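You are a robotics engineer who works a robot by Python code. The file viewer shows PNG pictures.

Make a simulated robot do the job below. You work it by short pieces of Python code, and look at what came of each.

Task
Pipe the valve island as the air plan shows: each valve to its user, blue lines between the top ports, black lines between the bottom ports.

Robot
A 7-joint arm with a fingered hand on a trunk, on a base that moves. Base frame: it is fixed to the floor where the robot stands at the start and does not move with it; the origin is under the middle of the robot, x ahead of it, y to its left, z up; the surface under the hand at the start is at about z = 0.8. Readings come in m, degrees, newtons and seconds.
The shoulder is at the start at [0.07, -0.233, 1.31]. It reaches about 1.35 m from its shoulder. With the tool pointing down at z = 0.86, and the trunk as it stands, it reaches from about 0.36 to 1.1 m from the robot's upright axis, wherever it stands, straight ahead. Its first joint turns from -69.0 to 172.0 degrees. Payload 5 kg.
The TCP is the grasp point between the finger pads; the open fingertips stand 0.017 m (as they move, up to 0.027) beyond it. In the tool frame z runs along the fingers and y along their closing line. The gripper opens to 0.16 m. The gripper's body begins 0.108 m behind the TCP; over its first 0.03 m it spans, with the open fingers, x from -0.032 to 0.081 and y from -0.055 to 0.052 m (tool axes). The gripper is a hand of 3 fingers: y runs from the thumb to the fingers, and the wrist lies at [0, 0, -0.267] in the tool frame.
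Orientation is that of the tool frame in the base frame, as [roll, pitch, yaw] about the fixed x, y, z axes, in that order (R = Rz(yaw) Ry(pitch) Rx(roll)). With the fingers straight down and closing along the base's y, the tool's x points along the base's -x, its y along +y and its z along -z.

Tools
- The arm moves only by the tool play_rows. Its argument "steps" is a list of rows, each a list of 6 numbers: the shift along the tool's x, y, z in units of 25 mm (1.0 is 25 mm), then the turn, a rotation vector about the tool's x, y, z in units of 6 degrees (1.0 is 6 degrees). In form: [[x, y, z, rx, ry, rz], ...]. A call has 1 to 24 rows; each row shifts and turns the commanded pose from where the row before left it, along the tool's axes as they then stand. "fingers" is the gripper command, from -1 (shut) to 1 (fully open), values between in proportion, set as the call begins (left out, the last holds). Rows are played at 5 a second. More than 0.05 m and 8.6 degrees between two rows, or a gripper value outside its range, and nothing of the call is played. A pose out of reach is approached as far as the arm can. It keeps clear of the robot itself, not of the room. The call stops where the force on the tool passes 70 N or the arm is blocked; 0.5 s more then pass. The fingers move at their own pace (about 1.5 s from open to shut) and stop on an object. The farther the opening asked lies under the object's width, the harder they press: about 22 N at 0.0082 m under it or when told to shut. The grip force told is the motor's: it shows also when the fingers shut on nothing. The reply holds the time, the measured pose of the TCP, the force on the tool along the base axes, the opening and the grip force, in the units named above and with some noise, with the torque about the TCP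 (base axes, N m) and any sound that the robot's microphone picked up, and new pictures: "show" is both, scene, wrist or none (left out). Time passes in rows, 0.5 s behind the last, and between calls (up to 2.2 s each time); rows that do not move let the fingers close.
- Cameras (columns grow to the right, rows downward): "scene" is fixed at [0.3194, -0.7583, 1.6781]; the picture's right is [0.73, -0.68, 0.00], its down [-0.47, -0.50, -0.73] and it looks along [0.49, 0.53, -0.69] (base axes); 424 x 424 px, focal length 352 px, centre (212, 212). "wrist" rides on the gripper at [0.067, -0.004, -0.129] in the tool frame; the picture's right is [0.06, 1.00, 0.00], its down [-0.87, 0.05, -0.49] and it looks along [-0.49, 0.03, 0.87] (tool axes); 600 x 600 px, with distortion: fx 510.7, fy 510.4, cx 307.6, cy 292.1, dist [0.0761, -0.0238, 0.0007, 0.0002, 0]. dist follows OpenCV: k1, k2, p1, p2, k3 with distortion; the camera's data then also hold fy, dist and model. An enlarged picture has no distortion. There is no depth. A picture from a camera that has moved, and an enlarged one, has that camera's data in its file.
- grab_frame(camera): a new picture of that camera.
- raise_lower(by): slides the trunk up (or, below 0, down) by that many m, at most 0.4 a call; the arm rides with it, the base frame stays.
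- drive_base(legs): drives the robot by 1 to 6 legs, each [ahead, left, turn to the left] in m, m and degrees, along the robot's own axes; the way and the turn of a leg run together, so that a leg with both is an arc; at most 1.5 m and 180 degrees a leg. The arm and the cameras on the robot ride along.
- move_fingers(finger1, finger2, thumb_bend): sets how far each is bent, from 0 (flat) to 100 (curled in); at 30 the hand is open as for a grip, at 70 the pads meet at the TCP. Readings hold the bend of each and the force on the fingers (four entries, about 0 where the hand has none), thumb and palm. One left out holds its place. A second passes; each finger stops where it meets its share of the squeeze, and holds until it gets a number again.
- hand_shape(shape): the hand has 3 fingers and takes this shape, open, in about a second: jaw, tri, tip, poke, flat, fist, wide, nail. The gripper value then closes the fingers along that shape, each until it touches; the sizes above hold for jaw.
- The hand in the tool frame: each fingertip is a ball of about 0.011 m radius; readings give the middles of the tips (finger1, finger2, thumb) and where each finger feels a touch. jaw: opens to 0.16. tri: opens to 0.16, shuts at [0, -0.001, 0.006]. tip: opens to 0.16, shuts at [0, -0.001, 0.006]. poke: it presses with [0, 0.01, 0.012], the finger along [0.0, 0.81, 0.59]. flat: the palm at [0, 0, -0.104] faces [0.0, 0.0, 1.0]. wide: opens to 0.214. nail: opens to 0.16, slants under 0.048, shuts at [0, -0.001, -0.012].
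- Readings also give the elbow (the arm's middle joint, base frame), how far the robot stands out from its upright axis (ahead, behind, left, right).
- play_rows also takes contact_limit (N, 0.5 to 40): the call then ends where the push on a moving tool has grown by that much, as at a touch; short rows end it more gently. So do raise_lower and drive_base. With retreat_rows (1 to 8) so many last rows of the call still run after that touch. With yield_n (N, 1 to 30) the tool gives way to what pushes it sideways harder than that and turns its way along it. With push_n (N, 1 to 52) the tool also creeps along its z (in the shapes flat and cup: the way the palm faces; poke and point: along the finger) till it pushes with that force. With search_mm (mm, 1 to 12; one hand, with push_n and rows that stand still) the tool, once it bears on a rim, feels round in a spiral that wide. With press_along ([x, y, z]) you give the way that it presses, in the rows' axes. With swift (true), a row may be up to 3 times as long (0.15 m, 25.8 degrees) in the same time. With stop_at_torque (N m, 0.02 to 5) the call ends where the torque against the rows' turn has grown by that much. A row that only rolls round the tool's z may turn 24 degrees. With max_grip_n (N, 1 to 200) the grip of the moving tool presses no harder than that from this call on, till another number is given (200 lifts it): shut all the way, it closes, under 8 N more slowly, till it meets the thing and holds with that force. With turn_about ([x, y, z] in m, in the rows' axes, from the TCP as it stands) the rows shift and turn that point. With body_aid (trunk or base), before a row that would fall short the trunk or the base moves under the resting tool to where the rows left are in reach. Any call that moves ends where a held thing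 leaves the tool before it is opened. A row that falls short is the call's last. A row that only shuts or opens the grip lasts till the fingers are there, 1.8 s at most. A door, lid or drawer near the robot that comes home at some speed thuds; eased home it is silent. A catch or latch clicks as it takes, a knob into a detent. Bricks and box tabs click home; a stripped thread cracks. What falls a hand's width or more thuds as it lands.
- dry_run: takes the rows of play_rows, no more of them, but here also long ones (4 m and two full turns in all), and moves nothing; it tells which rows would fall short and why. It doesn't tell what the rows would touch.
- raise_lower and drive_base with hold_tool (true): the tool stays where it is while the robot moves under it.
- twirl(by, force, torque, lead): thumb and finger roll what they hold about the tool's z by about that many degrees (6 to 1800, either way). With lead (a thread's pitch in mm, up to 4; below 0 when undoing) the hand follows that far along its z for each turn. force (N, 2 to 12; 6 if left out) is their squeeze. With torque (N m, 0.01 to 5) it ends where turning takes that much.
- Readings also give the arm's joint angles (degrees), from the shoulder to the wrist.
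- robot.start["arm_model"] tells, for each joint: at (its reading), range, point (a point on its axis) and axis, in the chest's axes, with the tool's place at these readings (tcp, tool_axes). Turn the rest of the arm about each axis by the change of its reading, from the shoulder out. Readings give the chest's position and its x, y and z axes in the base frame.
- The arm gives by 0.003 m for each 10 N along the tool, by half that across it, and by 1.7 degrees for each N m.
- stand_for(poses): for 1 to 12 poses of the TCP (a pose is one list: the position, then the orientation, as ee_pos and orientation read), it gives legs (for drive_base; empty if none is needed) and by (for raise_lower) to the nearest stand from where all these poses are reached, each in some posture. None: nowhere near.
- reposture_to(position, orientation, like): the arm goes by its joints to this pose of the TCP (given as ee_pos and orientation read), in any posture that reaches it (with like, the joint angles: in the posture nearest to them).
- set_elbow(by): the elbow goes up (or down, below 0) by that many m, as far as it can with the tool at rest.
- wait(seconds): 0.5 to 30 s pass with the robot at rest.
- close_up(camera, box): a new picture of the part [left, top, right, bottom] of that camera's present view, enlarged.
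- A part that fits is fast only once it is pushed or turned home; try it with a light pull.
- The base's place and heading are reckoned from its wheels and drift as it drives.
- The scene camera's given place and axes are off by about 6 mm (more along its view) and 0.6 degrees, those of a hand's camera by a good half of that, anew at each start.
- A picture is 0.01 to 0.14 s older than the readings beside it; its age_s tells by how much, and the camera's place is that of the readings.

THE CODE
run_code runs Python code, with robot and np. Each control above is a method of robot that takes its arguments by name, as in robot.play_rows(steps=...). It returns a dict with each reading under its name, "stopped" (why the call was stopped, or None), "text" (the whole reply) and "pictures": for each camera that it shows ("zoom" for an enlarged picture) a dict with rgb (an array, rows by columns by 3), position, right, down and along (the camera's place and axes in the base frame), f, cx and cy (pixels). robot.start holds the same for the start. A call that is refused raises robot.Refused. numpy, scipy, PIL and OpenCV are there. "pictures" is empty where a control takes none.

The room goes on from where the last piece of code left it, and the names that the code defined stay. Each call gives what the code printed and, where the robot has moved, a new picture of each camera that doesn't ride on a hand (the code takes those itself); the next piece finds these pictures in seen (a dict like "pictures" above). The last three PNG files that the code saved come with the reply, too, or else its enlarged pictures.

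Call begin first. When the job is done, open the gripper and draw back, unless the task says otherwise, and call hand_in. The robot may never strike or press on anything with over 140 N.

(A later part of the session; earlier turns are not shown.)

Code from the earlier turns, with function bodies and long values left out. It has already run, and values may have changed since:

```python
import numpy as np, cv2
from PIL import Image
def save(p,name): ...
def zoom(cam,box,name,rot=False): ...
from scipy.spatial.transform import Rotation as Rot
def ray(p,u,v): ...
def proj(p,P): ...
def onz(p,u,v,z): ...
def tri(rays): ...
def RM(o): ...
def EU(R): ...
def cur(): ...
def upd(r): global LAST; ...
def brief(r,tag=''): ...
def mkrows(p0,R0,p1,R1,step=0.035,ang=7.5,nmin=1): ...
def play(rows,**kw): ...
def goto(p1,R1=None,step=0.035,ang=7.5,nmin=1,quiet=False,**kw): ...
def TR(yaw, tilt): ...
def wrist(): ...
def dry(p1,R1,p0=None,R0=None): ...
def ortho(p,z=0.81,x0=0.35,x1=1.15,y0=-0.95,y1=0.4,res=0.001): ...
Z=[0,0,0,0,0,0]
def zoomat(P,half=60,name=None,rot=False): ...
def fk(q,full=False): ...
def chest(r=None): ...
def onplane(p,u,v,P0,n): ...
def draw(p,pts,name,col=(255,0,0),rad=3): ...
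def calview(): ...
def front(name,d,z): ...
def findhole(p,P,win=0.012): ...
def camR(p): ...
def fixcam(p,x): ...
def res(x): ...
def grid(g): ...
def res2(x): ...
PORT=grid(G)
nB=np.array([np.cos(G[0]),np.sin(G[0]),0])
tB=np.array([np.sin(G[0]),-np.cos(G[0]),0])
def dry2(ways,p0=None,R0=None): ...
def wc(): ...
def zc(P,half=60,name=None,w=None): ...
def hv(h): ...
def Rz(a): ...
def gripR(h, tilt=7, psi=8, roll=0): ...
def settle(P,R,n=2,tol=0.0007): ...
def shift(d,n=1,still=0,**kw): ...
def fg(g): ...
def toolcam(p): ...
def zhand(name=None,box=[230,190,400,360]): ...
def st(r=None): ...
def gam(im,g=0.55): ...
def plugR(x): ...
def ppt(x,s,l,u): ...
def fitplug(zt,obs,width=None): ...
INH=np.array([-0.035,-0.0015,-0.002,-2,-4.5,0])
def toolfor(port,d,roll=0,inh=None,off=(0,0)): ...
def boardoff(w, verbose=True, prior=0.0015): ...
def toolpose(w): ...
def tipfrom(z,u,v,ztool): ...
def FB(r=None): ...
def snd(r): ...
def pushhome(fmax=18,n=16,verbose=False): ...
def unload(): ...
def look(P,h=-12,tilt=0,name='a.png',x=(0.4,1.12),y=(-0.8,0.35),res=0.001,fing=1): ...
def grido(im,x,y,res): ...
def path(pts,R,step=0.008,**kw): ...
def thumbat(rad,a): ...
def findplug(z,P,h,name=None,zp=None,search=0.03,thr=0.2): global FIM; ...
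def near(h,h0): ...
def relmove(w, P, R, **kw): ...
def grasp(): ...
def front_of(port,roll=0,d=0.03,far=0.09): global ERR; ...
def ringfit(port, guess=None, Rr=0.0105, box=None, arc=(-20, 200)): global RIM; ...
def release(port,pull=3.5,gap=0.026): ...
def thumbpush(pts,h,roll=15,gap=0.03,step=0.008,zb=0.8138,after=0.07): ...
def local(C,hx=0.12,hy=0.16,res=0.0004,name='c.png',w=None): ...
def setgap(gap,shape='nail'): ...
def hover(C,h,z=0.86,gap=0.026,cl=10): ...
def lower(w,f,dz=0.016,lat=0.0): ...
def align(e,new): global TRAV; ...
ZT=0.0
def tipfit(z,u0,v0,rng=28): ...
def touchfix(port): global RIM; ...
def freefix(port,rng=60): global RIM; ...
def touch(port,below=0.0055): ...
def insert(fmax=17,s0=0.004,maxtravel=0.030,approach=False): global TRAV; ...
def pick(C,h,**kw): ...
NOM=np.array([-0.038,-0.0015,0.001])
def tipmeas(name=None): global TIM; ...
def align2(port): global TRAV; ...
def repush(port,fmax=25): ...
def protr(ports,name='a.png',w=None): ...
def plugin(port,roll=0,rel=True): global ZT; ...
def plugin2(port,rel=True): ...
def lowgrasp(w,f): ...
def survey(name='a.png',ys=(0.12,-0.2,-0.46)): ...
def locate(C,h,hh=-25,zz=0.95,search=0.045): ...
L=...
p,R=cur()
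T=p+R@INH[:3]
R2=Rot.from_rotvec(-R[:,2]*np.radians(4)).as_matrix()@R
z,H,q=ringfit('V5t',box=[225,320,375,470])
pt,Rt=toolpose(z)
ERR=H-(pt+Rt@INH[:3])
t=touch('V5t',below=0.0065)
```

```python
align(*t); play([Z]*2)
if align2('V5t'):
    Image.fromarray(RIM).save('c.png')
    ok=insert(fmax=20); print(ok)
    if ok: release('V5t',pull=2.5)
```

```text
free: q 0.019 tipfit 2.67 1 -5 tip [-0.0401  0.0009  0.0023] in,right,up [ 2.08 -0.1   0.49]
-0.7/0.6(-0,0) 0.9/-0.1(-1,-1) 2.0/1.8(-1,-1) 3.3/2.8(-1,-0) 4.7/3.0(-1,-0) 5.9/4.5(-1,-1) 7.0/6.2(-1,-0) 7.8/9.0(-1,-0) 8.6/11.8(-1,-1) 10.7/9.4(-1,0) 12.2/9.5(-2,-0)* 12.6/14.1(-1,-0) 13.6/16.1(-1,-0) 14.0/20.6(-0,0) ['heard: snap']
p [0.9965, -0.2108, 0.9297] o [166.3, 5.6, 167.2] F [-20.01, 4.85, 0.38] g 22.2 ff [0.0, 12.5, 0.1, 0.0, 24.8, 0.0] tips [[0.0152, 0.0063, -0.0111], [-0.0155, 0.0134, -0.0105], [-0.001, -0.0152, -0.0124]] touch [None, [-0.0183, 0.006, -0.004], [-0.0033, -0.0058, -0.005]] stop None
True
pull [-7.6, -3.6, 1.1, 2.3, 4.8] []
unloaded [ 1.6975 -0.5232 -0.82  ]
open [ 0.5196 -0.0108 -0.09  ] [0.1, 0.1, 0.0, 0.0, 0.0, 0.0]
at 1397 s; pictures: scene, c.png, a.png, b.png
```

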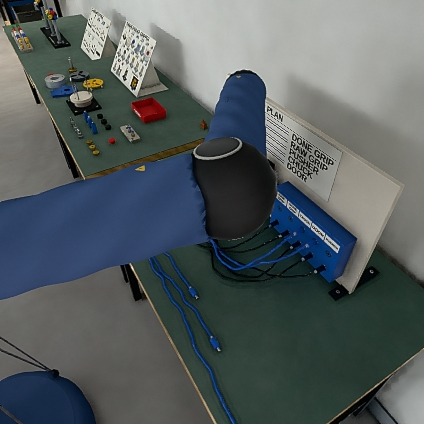

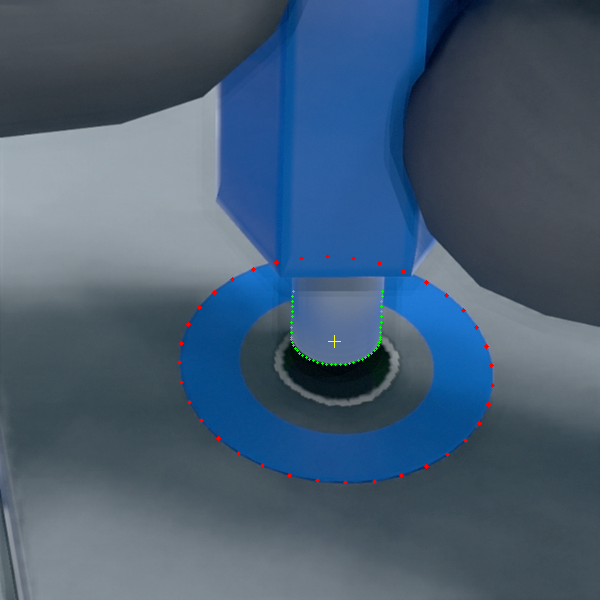

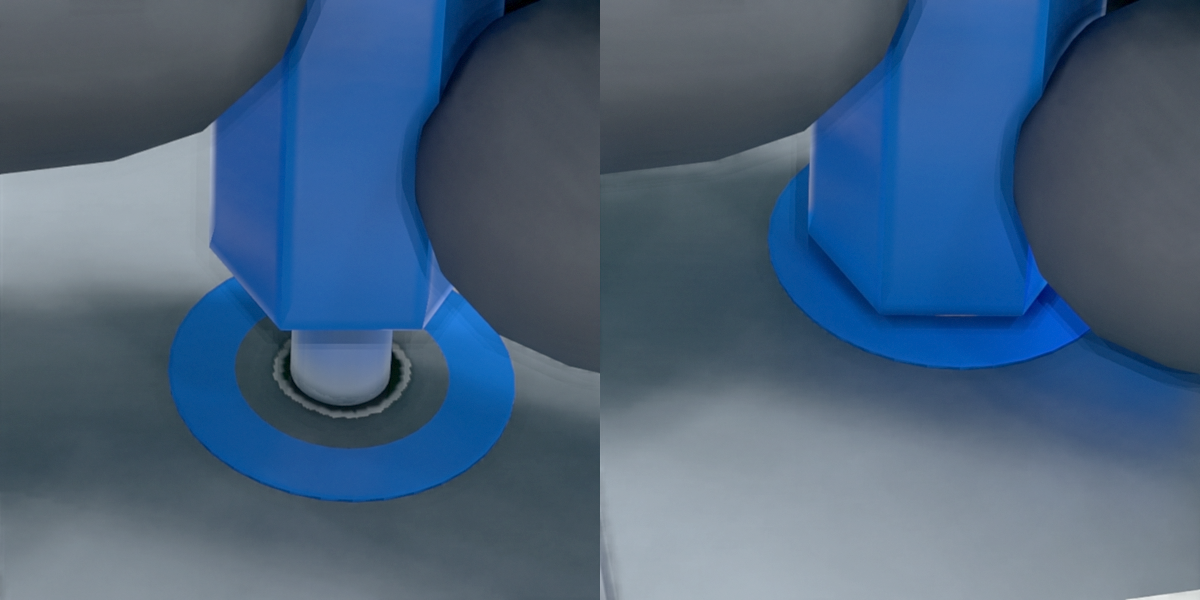

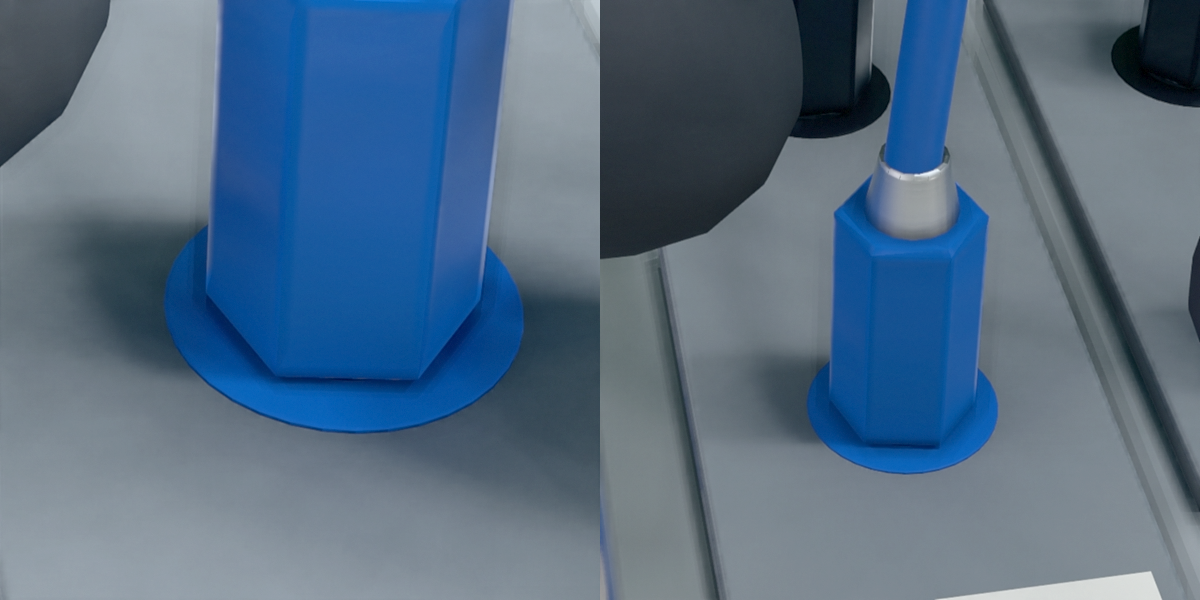

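```python
def tipmeas(name=None):
    global TIM
    z=zhand(None,[240,310,360,430]); u0,v0=proj(toolcam(z),NOM+[-0.0005,0.001,0])[0]
    sc,u,v,wd,px,py=tipfit(z,u0,v0,62); TIM=gam(z['rgb'],0.7).copy()
    for x,y in zip(px,py): cv2.circle(TIM,(int(round(u+x)),int(round(v+y))),1,(0,255,0),-1)
    out=tipfrom(z,u,v,ZT); print('tip',out,round(sc,2)); return out if sc>1.6 else None
goto([0.80,-0.3,1.04],TR(-12,0),quiet=True)
L=locate([0.602,-0.458],-103,zz=0.96,search=0.02)
if L and np.linalg.norm(L[0][:2]-[0.602,-0.458])<0.006:
    thumbpush([(0.576,-0.456),(0.60,-0.463),(0.63,-0.468),(0.66,-0.470)],-30,roll=18,step=0.006)
    L=locate([0.675,-0.47],-88)
```

```text
t 1400.9 p [0.5723, -0.4476, 0.9619] o [-179.3, 0.1, 155.3] F [0.7, 0.6, -0.3] gap 0.1587 g 0.1 stop None
found (array([ 0.5965, -0.482 ,  0.808 ]), np.float64(-103.78363518316576))
ball z 0.8150655557643292 [0.1, 0.0, 0.0, 0.0, 0.0, 0.1] [-0.03   -0.6075 -0.1   ]
p [0.6723, -0.4514, 0.828] o [161.8, -0.1, 149.9] F [-0.5, 0.5, -0.9] g 0.1 ff [0.0, 0.0, 0.0, 0.1, 0.1, 0.0] tips [[0.0147, 0.0257, 0.0055], [-0.0146, 0.025, 0.0058], [0.0005, -0.0265, 0.0052]] touch None stop None
 t 1418.0 p [0.643, -0.4618, 0.9509] o [179.7, 0.2, 155.0] F [-0.7, -0.7, 0.7] gap 0.1427 g 0.0 stop None
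found (array([ 0.6807, -0.4814,  0.808 ]), np.float64(-75.22806113512414))
at 1419 s; pictures: scene, c.png
```

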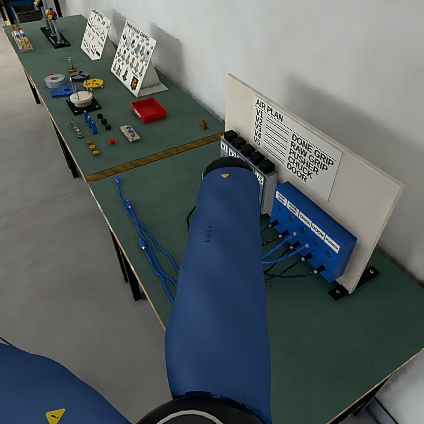

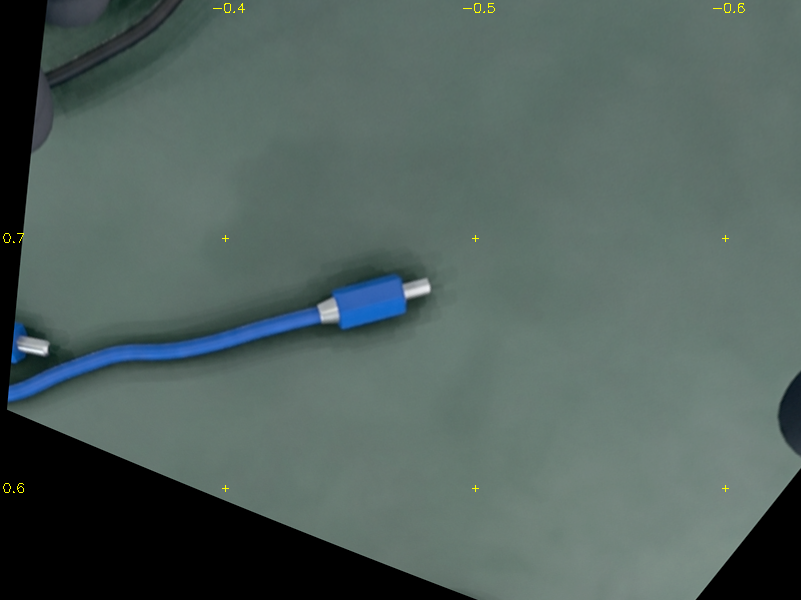

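```python
if pick(L[0][:2],L[1]):
    goto([0.68,-0.44,1.0],gripR(-70,5,3),step=0.02,ang=6,quiet=True)
    goto([0.78,-0.46,0.99],gripR(-35,5,3),step=0.02,ang=6,quiet=True); st()
    plugin('U5t',14)
```

```text
plug (array([ 0.6808, -0.4826,  0.808 ]), np.float64(-74.83470876792498)) [105.0, 58.9, -122.4, 111.6, -72.0, -4.1, 122.5]
fine [0.4294 0.3952 0.    ] 1.3566484335241853
p [0.6716, -0.4461, 0.7997] o [-179.9, 5.0, 108.2] F [0.37, 0.04, 1.29] g 0.1 ff [1.6, 0.1, 0.0, 0.1, 0.0, 0.0] tips [[0.0144, 0.0231, -0.0114], [-0.0147, 0.0244, -0.0107], [0.0002, -0.0245, -0.0131]] touch [[0.0209, 0.017, -0.0002], None, None] stop None
p [0.6715, -0.4461, 0.7993] o [-179.7, 5.3, 108.1] F [-0.03, 0.33, 3.19] g 5.0 ff [1.1, 3.0, 0.0, 0.0, 6.2, 0.0] tips [[0.0148, 0.0071, -0.0118], [-0.0149, 0.0142, -0.0119], [0.0001, -0.0179, -0.0129]] touch [[0.0172, 0.0052, -0.0018], [-0.0151, 0.0058, -0.0067], [0.0002, -0.0097, -0.0097]] stop None
p [0.6723, -0.4455, 0.8334] o [-179.7, 5.3, 108.1] F [0.06, -0.04, 0.16] g 4.6 ff [0.0, 2.3, 0.1, 0.1, 4.9, 0.0] tips [[0.0152, 0.0079, -0.0112], [-0.0151, 0.0141, -0.0111], [0.0001, -0.0179, -0.0129]] touch [None, [-0.0169, 0.006, -0.006], [0.0014, -0.0094, -0.0078]] stop None
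held True
p [0.7778, -0.4598, 0.991] o [179.9, 4.9, 148.1] F [-0.2, 0.0, -0.1] g 5.3 ff [0.0, 2.3, 0.0, 0.0, 5.1, 0.0] tips [[0.0152, 0.0079, -0.0112], [-0.0151, 0.0137, -0.0115], [0.0001, -0.0179, -0.0129]] touch [None, [-0.0151, 0.005, -0.0061], [0.001, -0.0092, -0.008]] stop None
tip [-0.0376  0.      0.001 ] 3.41
tip [-0.0377 -0.0001  0.001 ] 2.8
p [0.8899, -0.5153, 0.9329] o [166.2, 6.2, 168.4] F [-0.39, 0.36, -0.5] g 4.9 ff [0.0, 2.3, 0.1, 0.0, 4.9, 0.0] tips [[0.0148, 0.0074, -0.0101], [-0.0151, 0.0137, -0.0115], [-0.0001, -0.0172, -0.0134]] touch [None, [-0.016, 0.005, -0.0056], [0.0004, -0.0089, -0.0084]] stop None
holes ['U5t'] off mm (in,right,up) [-0.3334 -1.6066  0.1043] res 0.0058578824189226
in,right,up [28.8583 -0.212  -2.8835]
[108.5, 53.2, -125.1, 79.5, -58.1, 21.0, 40.5]
touch at 0.002 [0.3, -0.2, 0.1, 0.4, -0.1, -0.0, 0.8, 4.8, 'g5'] [-5.5273  0.2315  0.31  ] 4.9
ring off [-1.2027  1.7341  0.2606] q 0.032 tipfit 3.1 -2 -4 tip now [-0.0373 -0.0002  0.0009] right,up 0.53 7.07
free: q 0.028 tipfit 3.56 -3 1 tip [-0.0373 -0.0004  0.0008] in,right,up [ 2.62 -1.23 -0.14]
free: q 0.027 tipfit 3.41 -1 0 tip [-0.0373 -0.0005  0.0008] in,right,up [ 2.38  0.24 -0.13]
-0.9/-0.1(-0,-0) 0.6/0.1(-0,-0) 1.9/1.0(-0,-1) 3.3/1.5(-1,-0) 4.1/4.2(-2,-1) 5.9/3.1(-1,-2) 6.4/7.0(-2,-1) 7.5/9.0(-2,-1) 8.4/11.5(-2,-1) 10.5/9.0(-1,0)* 12.0/9.1(-2,-1) 12.6/12.7(-3,0) 13.2/16.3(-2,2) 13.8/20.1(-2,1) ['heard: snap']
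p [0.9302, -0.5225, 0.9296] o [166.2, 5.9, 168.3] F [-19.21, 6.38, 0.63] g 22.1 ff [0.1, 15.4, 0.0, 0.1, 23.1, 0.1] tips [[0.0153, 0.0051, -0.0098], [-0.0155, 0.0127, -0.0117], [-0.0007, -0.0157, -0.0124]] touch [None, [-0.017, 0.0051, -0.0053], [-0.0025, -0.0084, -0.0054]] stop None
ok True
pull [-6.1, -2.5, -0.0, 3.9] []
unloaded [-1.2646 -0.5434 -0.39  ]
open [-0.4499 -0.0453 -0.04  ] [0.1, 0.0, 0.1, 0.0, 0.0, 0.1]
at 1484 s; pictures: scene, c.png, a.png, b.png
```

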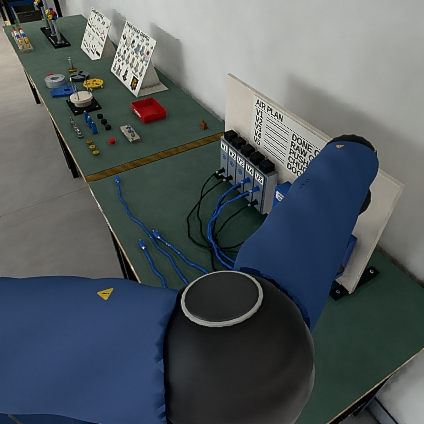

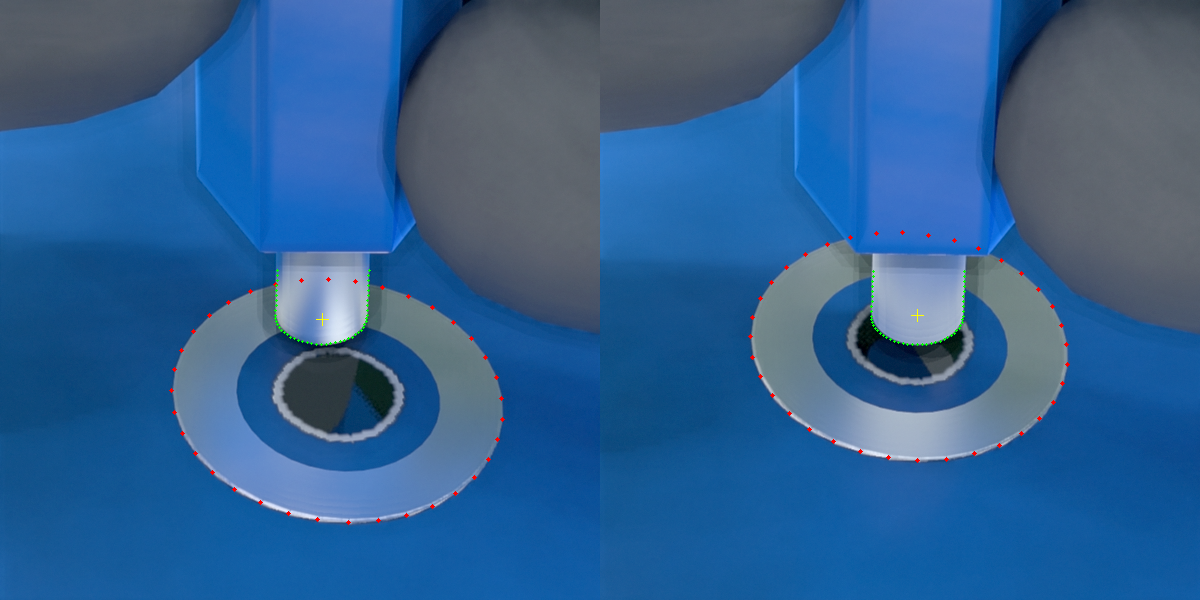

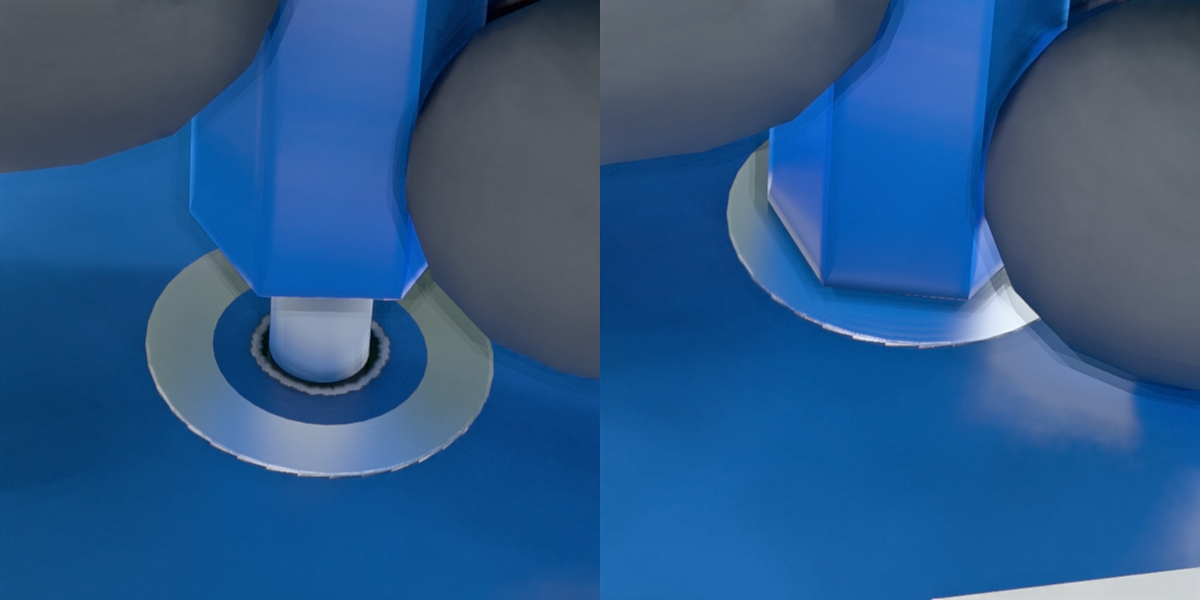

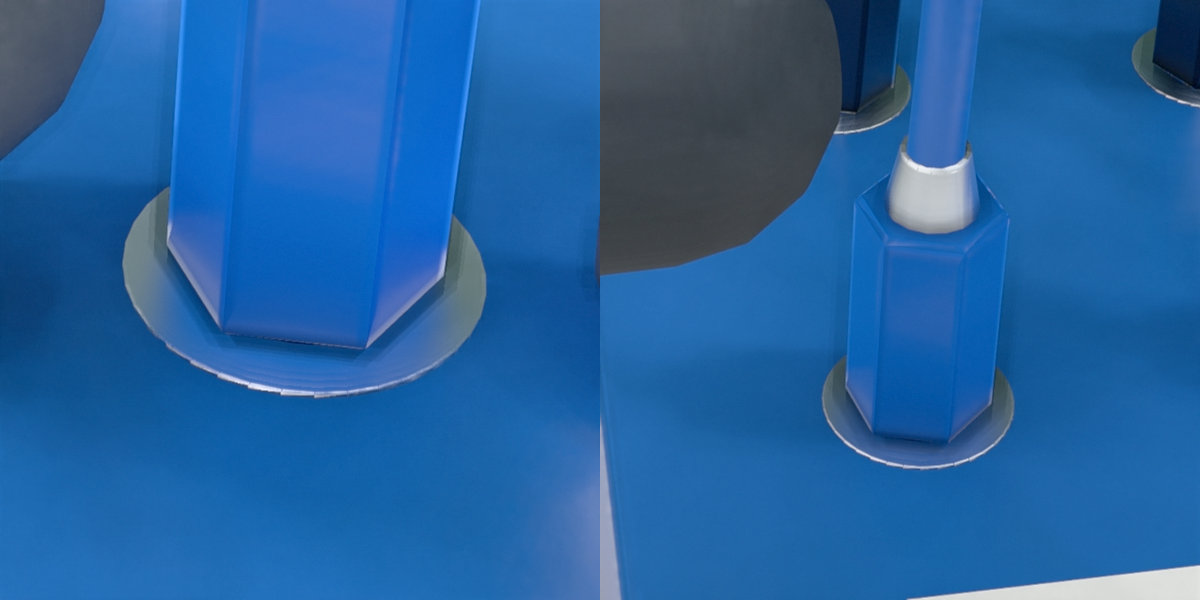

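```python
goto([0.80,-0.42,1.05],TR(-12,0),quiet=True)
w=look([0.66,-0.25,1.15],-12,-10,None); Image.fromarray(gam(w['rgb'][::-1,::-1],0.8)).save('a.png')
w=look([0.66,-0.05,1.05],-12,-10,None); local([0.74,-0.05],0.18,0.28,0.0005,w=w)
```

```text
t 1488.6 p [0.6565, -0.2495, 1.1502] o [-179.8, -9.7, 167.8] F [0.7, 0.1, -0.6] gap 0.1595 g 0.0 stop None
 t 1491.7 p [0.6588, -0.052, 1.0504] o [-179.8, -10.4, 168.2] F [-0.2, -0.8, 0.7] gap 0.1595 g 0.1 stop None
at 1492 s; pictures: scene, a.png, c.png
```

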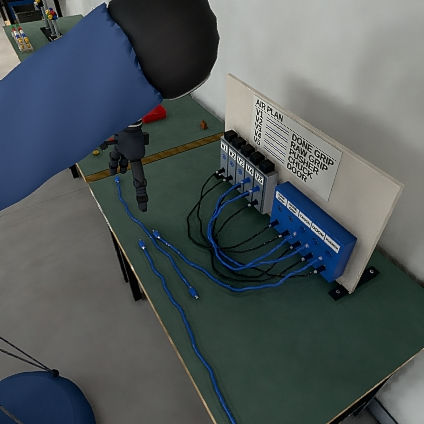

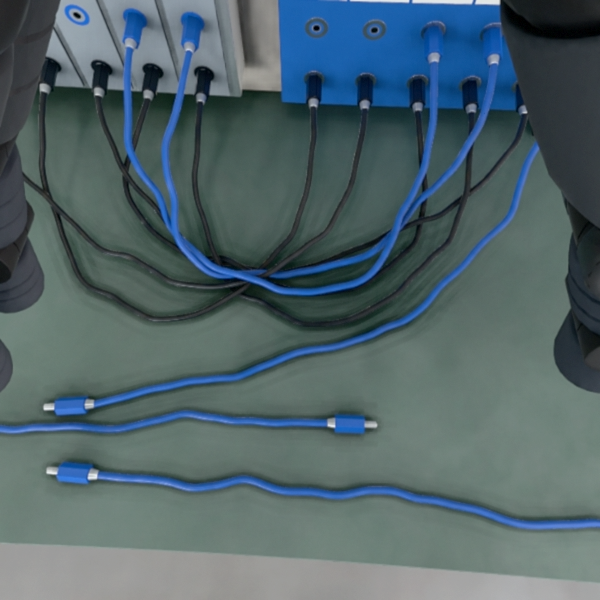

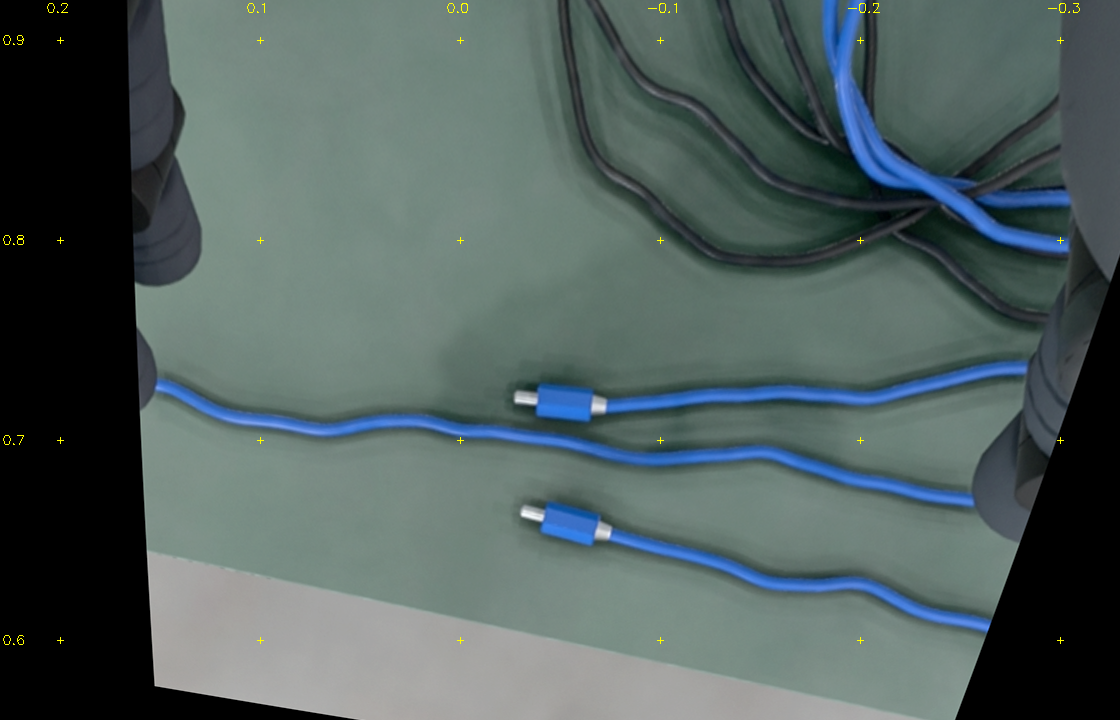

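```python
thumbpush([(0.7045,-0.100),(0.713,-0.088),(0.717,-0.068),(0.719,-0.050),(0.732,-0.045),(0.750,-0.043)],-12,roll=18,step=0.006)
L=locate([0.765,-0.045],75,hh=0,zz=0.97)
```

```text
ball z 0.8142532732725346 [0.0, 0.1, 0.0, 0.0, 0.7, 0.1] [-0.2506  0.2593  1.3   ]
p [0.7578, -0.0206, 0.8267] o [161.9, 0.0, 167.8] F [-0.1, -0.1, 1.0] g 0.1 ff [0.1, 0.1, 0.0, 0.0, 0.1, 0.0] tips [[0.0151, 0.0259, 0.0058], [-0.0152, 0.0266, 0.006], [0.0002, -0.0268, 0.0048]] touch None stop None
 t 1509.3 p [0.7367, -0.0363, 0.9688] o [-180.0, 0.2, 180.0] F [1.0, -0.2, 0.3] gap 0.1431 g 0.1 stop None
found (array([0.7698, 0.0031, 0.808 ]), np.float64(84.76460168726874))
at 1510 s; pictures: scene, c.png
```

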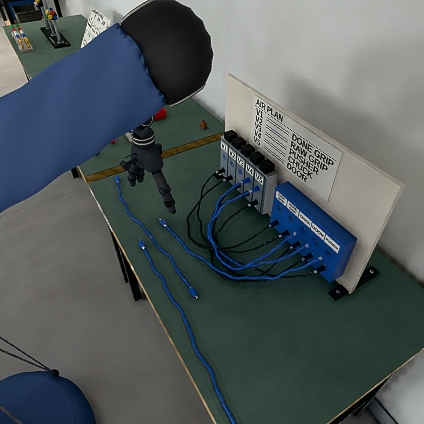

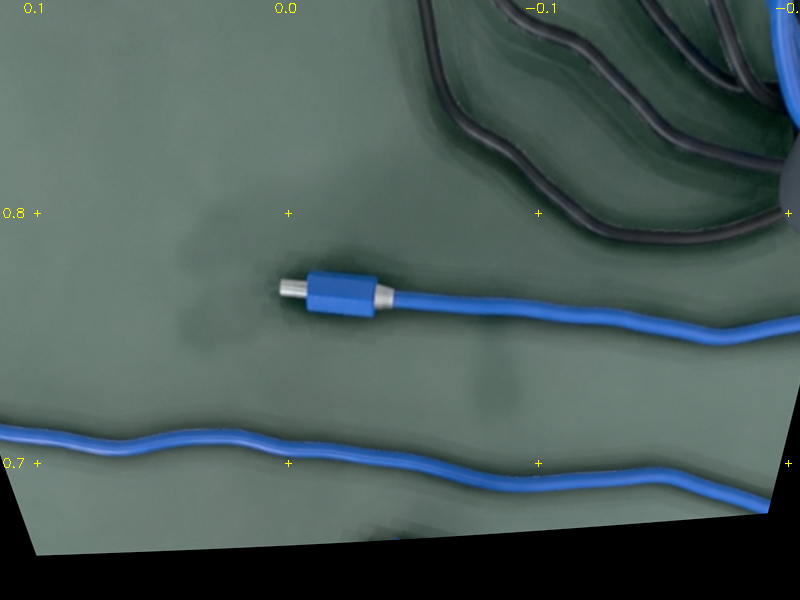

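```python
if pick(L[0][:2],L[1]):
    goto([0.78,-0.04,0.96],gripR(75,5,3),step=0.02,ang=6,quiet=True)
    goto([0.86,-0.07,0.965],gripR(25,5,3),step=0.02,ang=6,quiet=True); st()
    plugin('V3t',-12)
```

```text
plug (array([0.7702, 0.0041, 0.808 ]), np.float64(83.80219971888357)) [106.2, 19.7, -126.0, 100.1, -52.6, 9.9, -8.8]
fine [0.0607 0.0782 0.    ] -1.786644868197527
p [0.766, -0.0343, 0.8002] o [-179.7, 5.2, -93.4] F [0.13, 0.3, 1.23] g 0.0 ff [1.0, 0.1, 0.0, 0.0, 0.1, 0.0] tips [[0.0153, 0.0225, -0.0115], [-0.0149, 0.0226, -0.0113], [0.0002, -0.025, -0.0127]] touch [[0.0216, 0.0159, -0.0019], None, None] stop None
p [0.7664, -0.0333, 0.8004] o [-179.7, 5.2, -93.4] F [0.24, -0.29, 3.12] g 5.1 ff [0.6, 3.2, 0.0, 0.1, 7.0, 0.0] tips [[0.0149, 0.0068, -0.0122], [-0.0151, 0.0133, -0.0123], [-0.0002, -0.0181, -0.0124]] touch [[0.0163, 0.0059, -0.0015], [-0.0163, 0.0069, -0.0061], [0.0006, -0.0085, -0.0078]] stop None
p [0.7651, -0.0352, 0.8334] o [-179.7, 5.2, -93.4] F [-0.15, -0.45, -0.2] g 5.2 ff [0.1, 2.8, 0.1, 0.0, 5.1, 0.1] tips [[0.0149, 0.0076, -0.0101], [-0.0151, 0.0133, -0.0123], [-0.0002, -0.0181, -0.0124]] touch [None, [-0.0169, 0.0052, -0.0071], [-0.0005, -0.009, -0.0085]] stop None
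held True
p [0.86, -0.0711, 0.966] o [-179.4, 5.0, -152.0] F [-0.3, -0.4, -0.9] g 5.1 ff [0.0, 2.7, 0.1, 0.1, 5.1, 0.0] tips [[0.0149, 0.0076, -0.0101], [-0.0151, 0.0133, -0.0123], [-0.0008, -0.0171, -0.0132]] touch [None, [-0.0171, 0.006, -0.006], [-0.0001, -0.0094, -0.0082]] stop None
tip [-0.0388  0.001   0.001 ] 1.75
tip [-0.039  0.001  0.001] 2.27
p [0.9791, -0.1022, 0.9312] o [-167.8, 4.9, 171.0] F [-0.35, -0.03, -0.61] g 5.5 ff [0.0, 2.9, 0.1, 0.0, 5.1, 0.0] tips [[0.0149, 0.0076, -0.0101], [-0.0151, 0.0133, -0.0123], [-0.0008, -0.0171, -0.0132]] touch [None, [-0.0174, 0.0068, -0.0059], [0.0002, -0.0088, -0.0078]] stop None
holes ['V2t', 'V3t'] off mm (in,right,up) [-0.0335  0.8675 -1.4602] res 0.07622070714586471
in,right,up [28.6085  0.5858 -0.5968]
[103.3, 6.1, -126.3, 61.1, -74.3, 17.8, 63.0]
touch at 0.001 [-0.4, -0.3, 0.0, -0.4, -0.0, 1.4, 3.5] [-3.7428  0.4364 -0.1   ] 22.0
ring off [ 1.0037  0.8552 -2.0839] q 0.019 tipfit 1.38 -28 -15 tip now [-0.0383 -0.0009  0.0015] right,up -3.0 5.25
free: q 0.034 tipfit 3.0 -13 7 tip [-0.0383 -0.0017  0.0008] in,right,up [ 3.36  0.38 -1.7 ]
free: q 0.006 tipfit 2.87 0 0 tip [-0.0383 -0.0017  0.0008] in,right,up [ 3.14 -0.42 -0.09]
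-1.7/0.3(0,-0) -0.3/0.6(0,-0) 1.3/0.1(-1,-0) 2.4/2.1(1,-1) 3.6/3.3(1,-1) 5.1/3.0(2,0) 5.9/6.1(2,-1) 6.6/9.5(3,1) 7.9/10.4(1,-1) 8.6/13.6(2,0) 10.7/11.0(1,0) 11.8/12.9(-0,1)* 12.2/17.3(0,2) 12.9/21.0(-0,1) ['heard: snap']
p [1.02, -0.1105, 0.9291] o [-167.8, 4.8, 171.0] F [-20.48, 4.75, 1.39] g 22.0 ff [0.0, 13.8, 0.1, 0.0, 27.1, 0.0] tips [[0.015, 0.006, -0.0102], [-0.015, 0.0117, -0.0114], [0.0001, -0.0147, -0.0129]] touch [None, [-0.0157, 0.0053, -0.0038], [-0.0019, -0.0068, -0.0061]] stop None
ok True
pull [-6.4, -2.0, -0.3, 2.7] []
unloaded [-0.867   0.3423  0.88  ]
open [-0.1321  0.1925  0.27  ] [0.0, 0.0, 0.0, 0.0, 0.1, 0.0]
at 1575 s; pictures: scene, c.png, a.png, b.png
```

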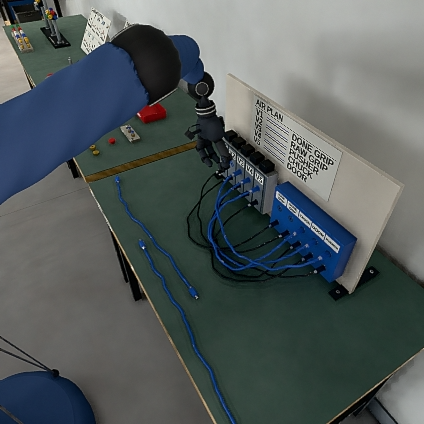

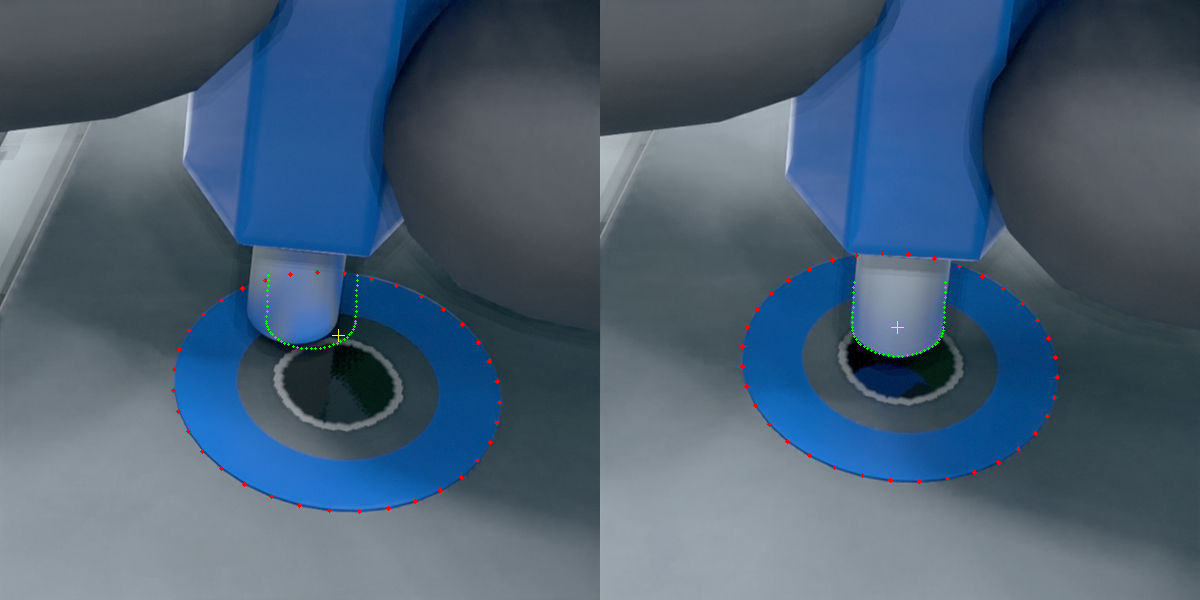

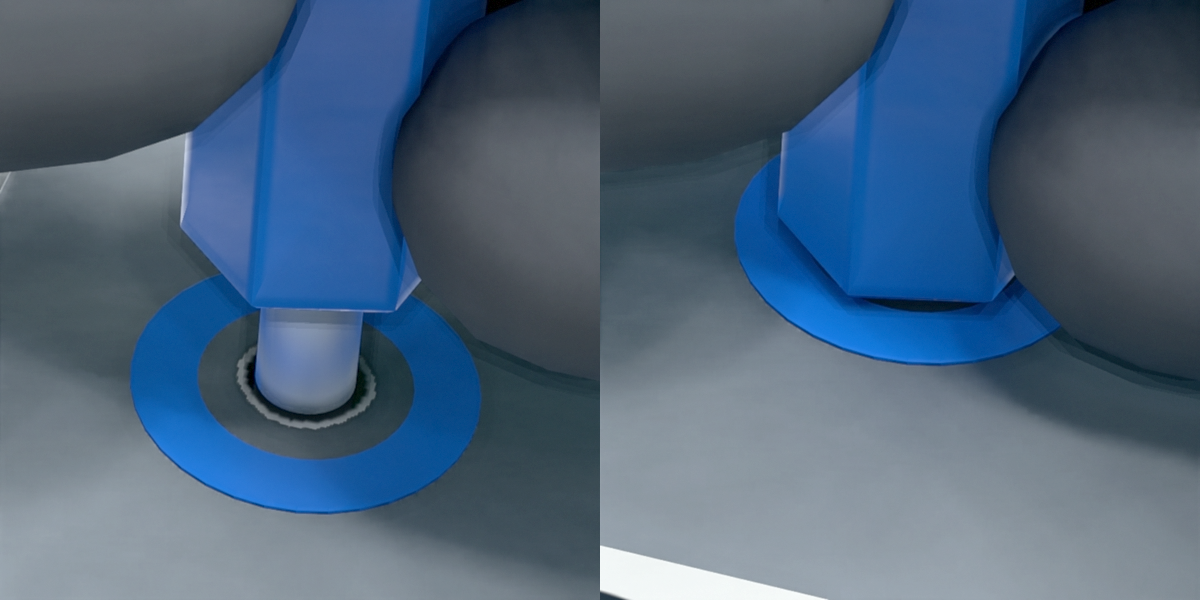

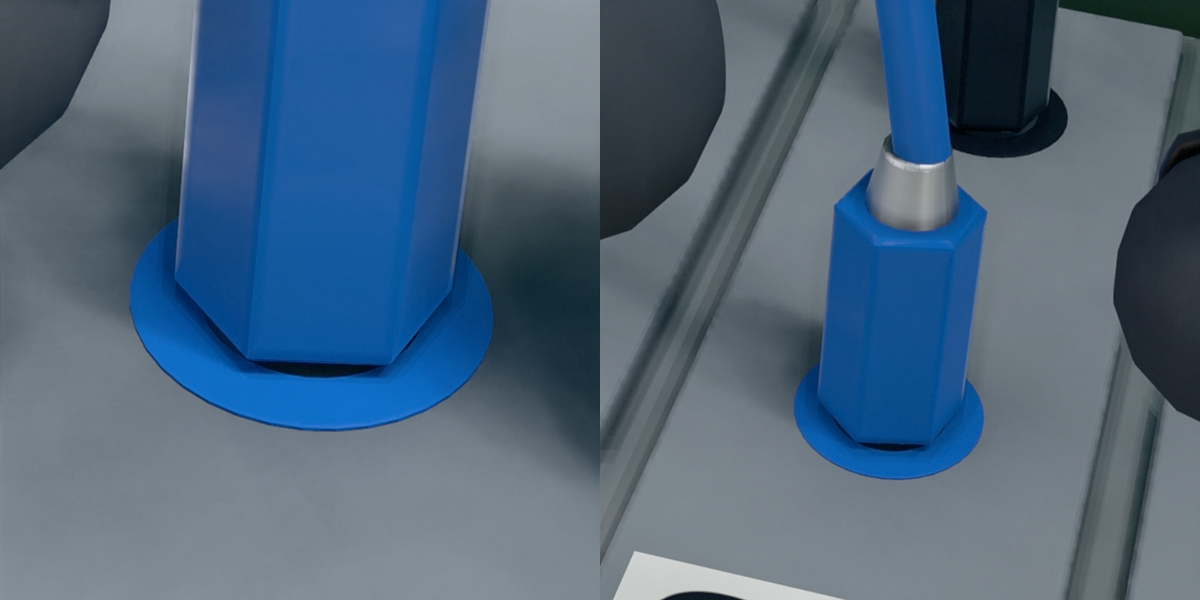

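```python
def touchfix(port):
    global RIM
    z,H,q=ringfit(port); pt,Rt=toolpose(z); u0,v0=proj(z,pt+Rt@INH[:3])[0]
    sc,u,v,wd,px,py=tipfit(z,u0,v0-12,36)
    if sc<2.0:
        u1,v1=proj(z,pt+Rt@NOM)[0]; b2=tipfit(z,u1,v1-8,36)
        if b2[0]>sc: sc,u,v,wd,px,py=b2
    for x,y in zip(px,py): cv2.circle(RIM,(int(round(u+x)),int(round(v+y))),1,(0,255,0),-1)
    o,d=ray(z,u,v); T=o+d*((H-o)@nB)/(d@nB); e=H-T; new=Rt.T@(T-pt)
    print('ring off',(H-PORT[port])*1000,'q',round(q,3),'tipfit',round(sc,2),round(u-u0),round(v-v0),'tip now',new,'right,up',round(e@tB*1000,2),round(e[2]*1000,2))
    return e,new
goto([0.82,-0.15,1.04],TR(-12,0),quiet=True)
L=locate([0.662,-0.303],-100,zz=0.97,search=0.03)
R=gripR(L[1],5,3); r=dry2([([*L[0][:2],0.93],R),([*L[0][:2],0.80],R)])
if 'every row' in r['text'] and pick(L[0][:2],L[1]):
    goto([0.67,-0.30,0.95],gripR(-85,5,3),step=0.02,ang=6,quiet=True)
    goto([0.78,-0.33,0.97],gripR(-35,5,3),step=0.02,ang=6,quiet=True); st()
    plugin('U2t',-12)
```

```text
t 1578.3 p [0.6306, -0.2918, 0.9689] o [-179.9, -0.3, 154.9] F [-0.1, 0.0, 0.8] gap 0.1591 g 0.1 stop None
found (array([ 0.6555, -0.328 ,  0.808 ]), np.float64(-100.73073265515065))
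6 every row is in reach
plug (array([ 0.6564, -0.3278,  0.808 ]), np.float64(-99.96706298633791)) [105.0, 44.0, -123.2, 115.6, -70.1, -1.1, 166.0]
fine [-0.654  -0.2238  0.    ] 1.5626166903836065
p [0.6622, -0.2907, 0.7993] o [-179.9, 4.9, 82.6] F [0.25, -0.22, 1.35] g 0.0 ff [2.0, 0.0, 0.1, 0.0, 0.1, 0.1] tips [[0.0148, 0.0243, -0.0124], [-0.0148, 0.0232, -0.011], [0.0005, -0.0243, -0.013]] touch [[0.0203, 0.0166, -0.001], None, None] stop None
p [0.6622, -0.2911, 0.8001] o [-179.8, 5.0, 82.6] F [0.14, 0.35, 3.56] g 4.5 ff [1.0, 3.4, 0.0, 0.1, 6.3, 0.1] tips [[0.0148, 0.0071, -0.0123], [-0.0157, 0.0132, -0.0127], [0.0003, -0.018, -0.0124]] touch [[0.0162, 0.007, -0.002], [-0.0146, 0.0061, -0.0064], [0.0008, -0.0103, -0.0084]] stop None
p [0.6637, -0.2923, 0.8332] o [-179.8, 5.0, 82.6] F [-0.37, -0.1, 0.74] g 22.2 ff [0.0, 12.2, 0.0, 0.1, 22.4, 0.0] tips [[0.0149, 0.0055, -0.0102], [-0.0151, 0.0122, -0.0106], [0.0, -0.0151, -0.0135]] touch [None, [-0.018, 0.0049, -0.0036], [-0.0028, -0.0076, -0.005]] stop None
held True
p [0.78, -0.3297, 0.9677] o [-179.5, 4.7, 148.4] F [-0.2, 0.2, 1.1] g 22.3 ff [0.1, 12.3, 0.0, 0.1, 22.6, 0.1] tips [[0.0149, 0.0055, -0.0102], [-0.0152, 0.0122, -0.0104], [0.0, -0.0151, -0.0135]] touch [None, [-0.018, 0.0051, -0.0039], [-0.0028, -0.0081, -0.0048]] stop None
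tip [-0.0378 -0.0012  0.001 ] 2.39
tip [-0.0378 -0.0013  0.001 ] 2.82
p [0.9211, -0.3619, 0.9283] o [-168.0, 4.9, 170.9] F [-0.04, 0.29, -0.06] g 22.1 ff [0.1, 12.5, 0.1, 0.0, 22.5, 0.0] tips [[0.0149, 0.0055, -0.0102], [-0.0152, 0.0122, -0.0104], [0.0, -0.0151, -0.0135]] touch [None, [-0.0168, 0.0056, -0.004], [-0.0019, -0.0086, -0.0049]] stop None
holes ['U1t', 'U2t'] off mm (in,right,up) [-0.4163 -0.1919 -1.4069] res 0.045104883105011595
in,right,up [29.7879 -0.0592  0.925 ]
[109.6, 28.5, -132.0, 78.9, -69.1, 11.8, 57.1]
touch at 0.0 [-0.5, 0.1, -0.1, -0.2, -0.3, 2.6] [-3.0872  0.8156 -0.28  ] 21.9
ring off [-0.3922 -1.2123 -0.3595] q 0.022 tipfit 3.11 -3 0 tip now [-0.039  -0.0014  0.0024] right,up -1.5 4.95
free: q 0.011 tipfit 3.43 1 1 tip [-0.039  -0.0014  0.0024] in,right,up [ 1.2  -0.39 -0.3 ]
0.3/0.1(-0,0) 1.7/0.4(0,-1) 2.7/2.6(-1,-2) 3.9/3.6(-1,-1) 5.6/2.8(0,-1) 6.6/5.0(0,-1) 7.6/7.0(-0,0) 8.5/9.8(-1,-1) 9.7/10.9(-0,0) 11.8/8.6(-1,-1) 13.1/9.3(-2,-1)* 14.1/11.4(-1,-0) 14.3/16.8(-2,-1) 14.6/21.9(-1,-1) ['heard: snap']
p [0.9633, -0.3723, 0.9288] o [-167.6, 4.6, 170.9] F [-21.19, 5.85, -0.56] g 21.7 ff [0.0, 14.2, 0.0, 0.0, 24.5, 0.0] tips [[0.0147, 0.0061, -0.0098], [-0.0154, 0.0124, -0.0111], [0.0, -0.0151, -0.0135]] touch [None, [-0.0178, 0.0047, -0.0035], [-0.0028, -0.0069, -0.005]] stop None
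ok True
pull [-9.2, -4.3, -0.3, 3.4] []
unloaded [ 1.5666  0.4264 -0.62  ]
open [ 0.1959  0.1006 -0.21  ] [0.1, 0.0, 0.1, 0.0, 0.0, 0.0]
at 1636 s; pictures: scene, c.png, a.png, b.png
```

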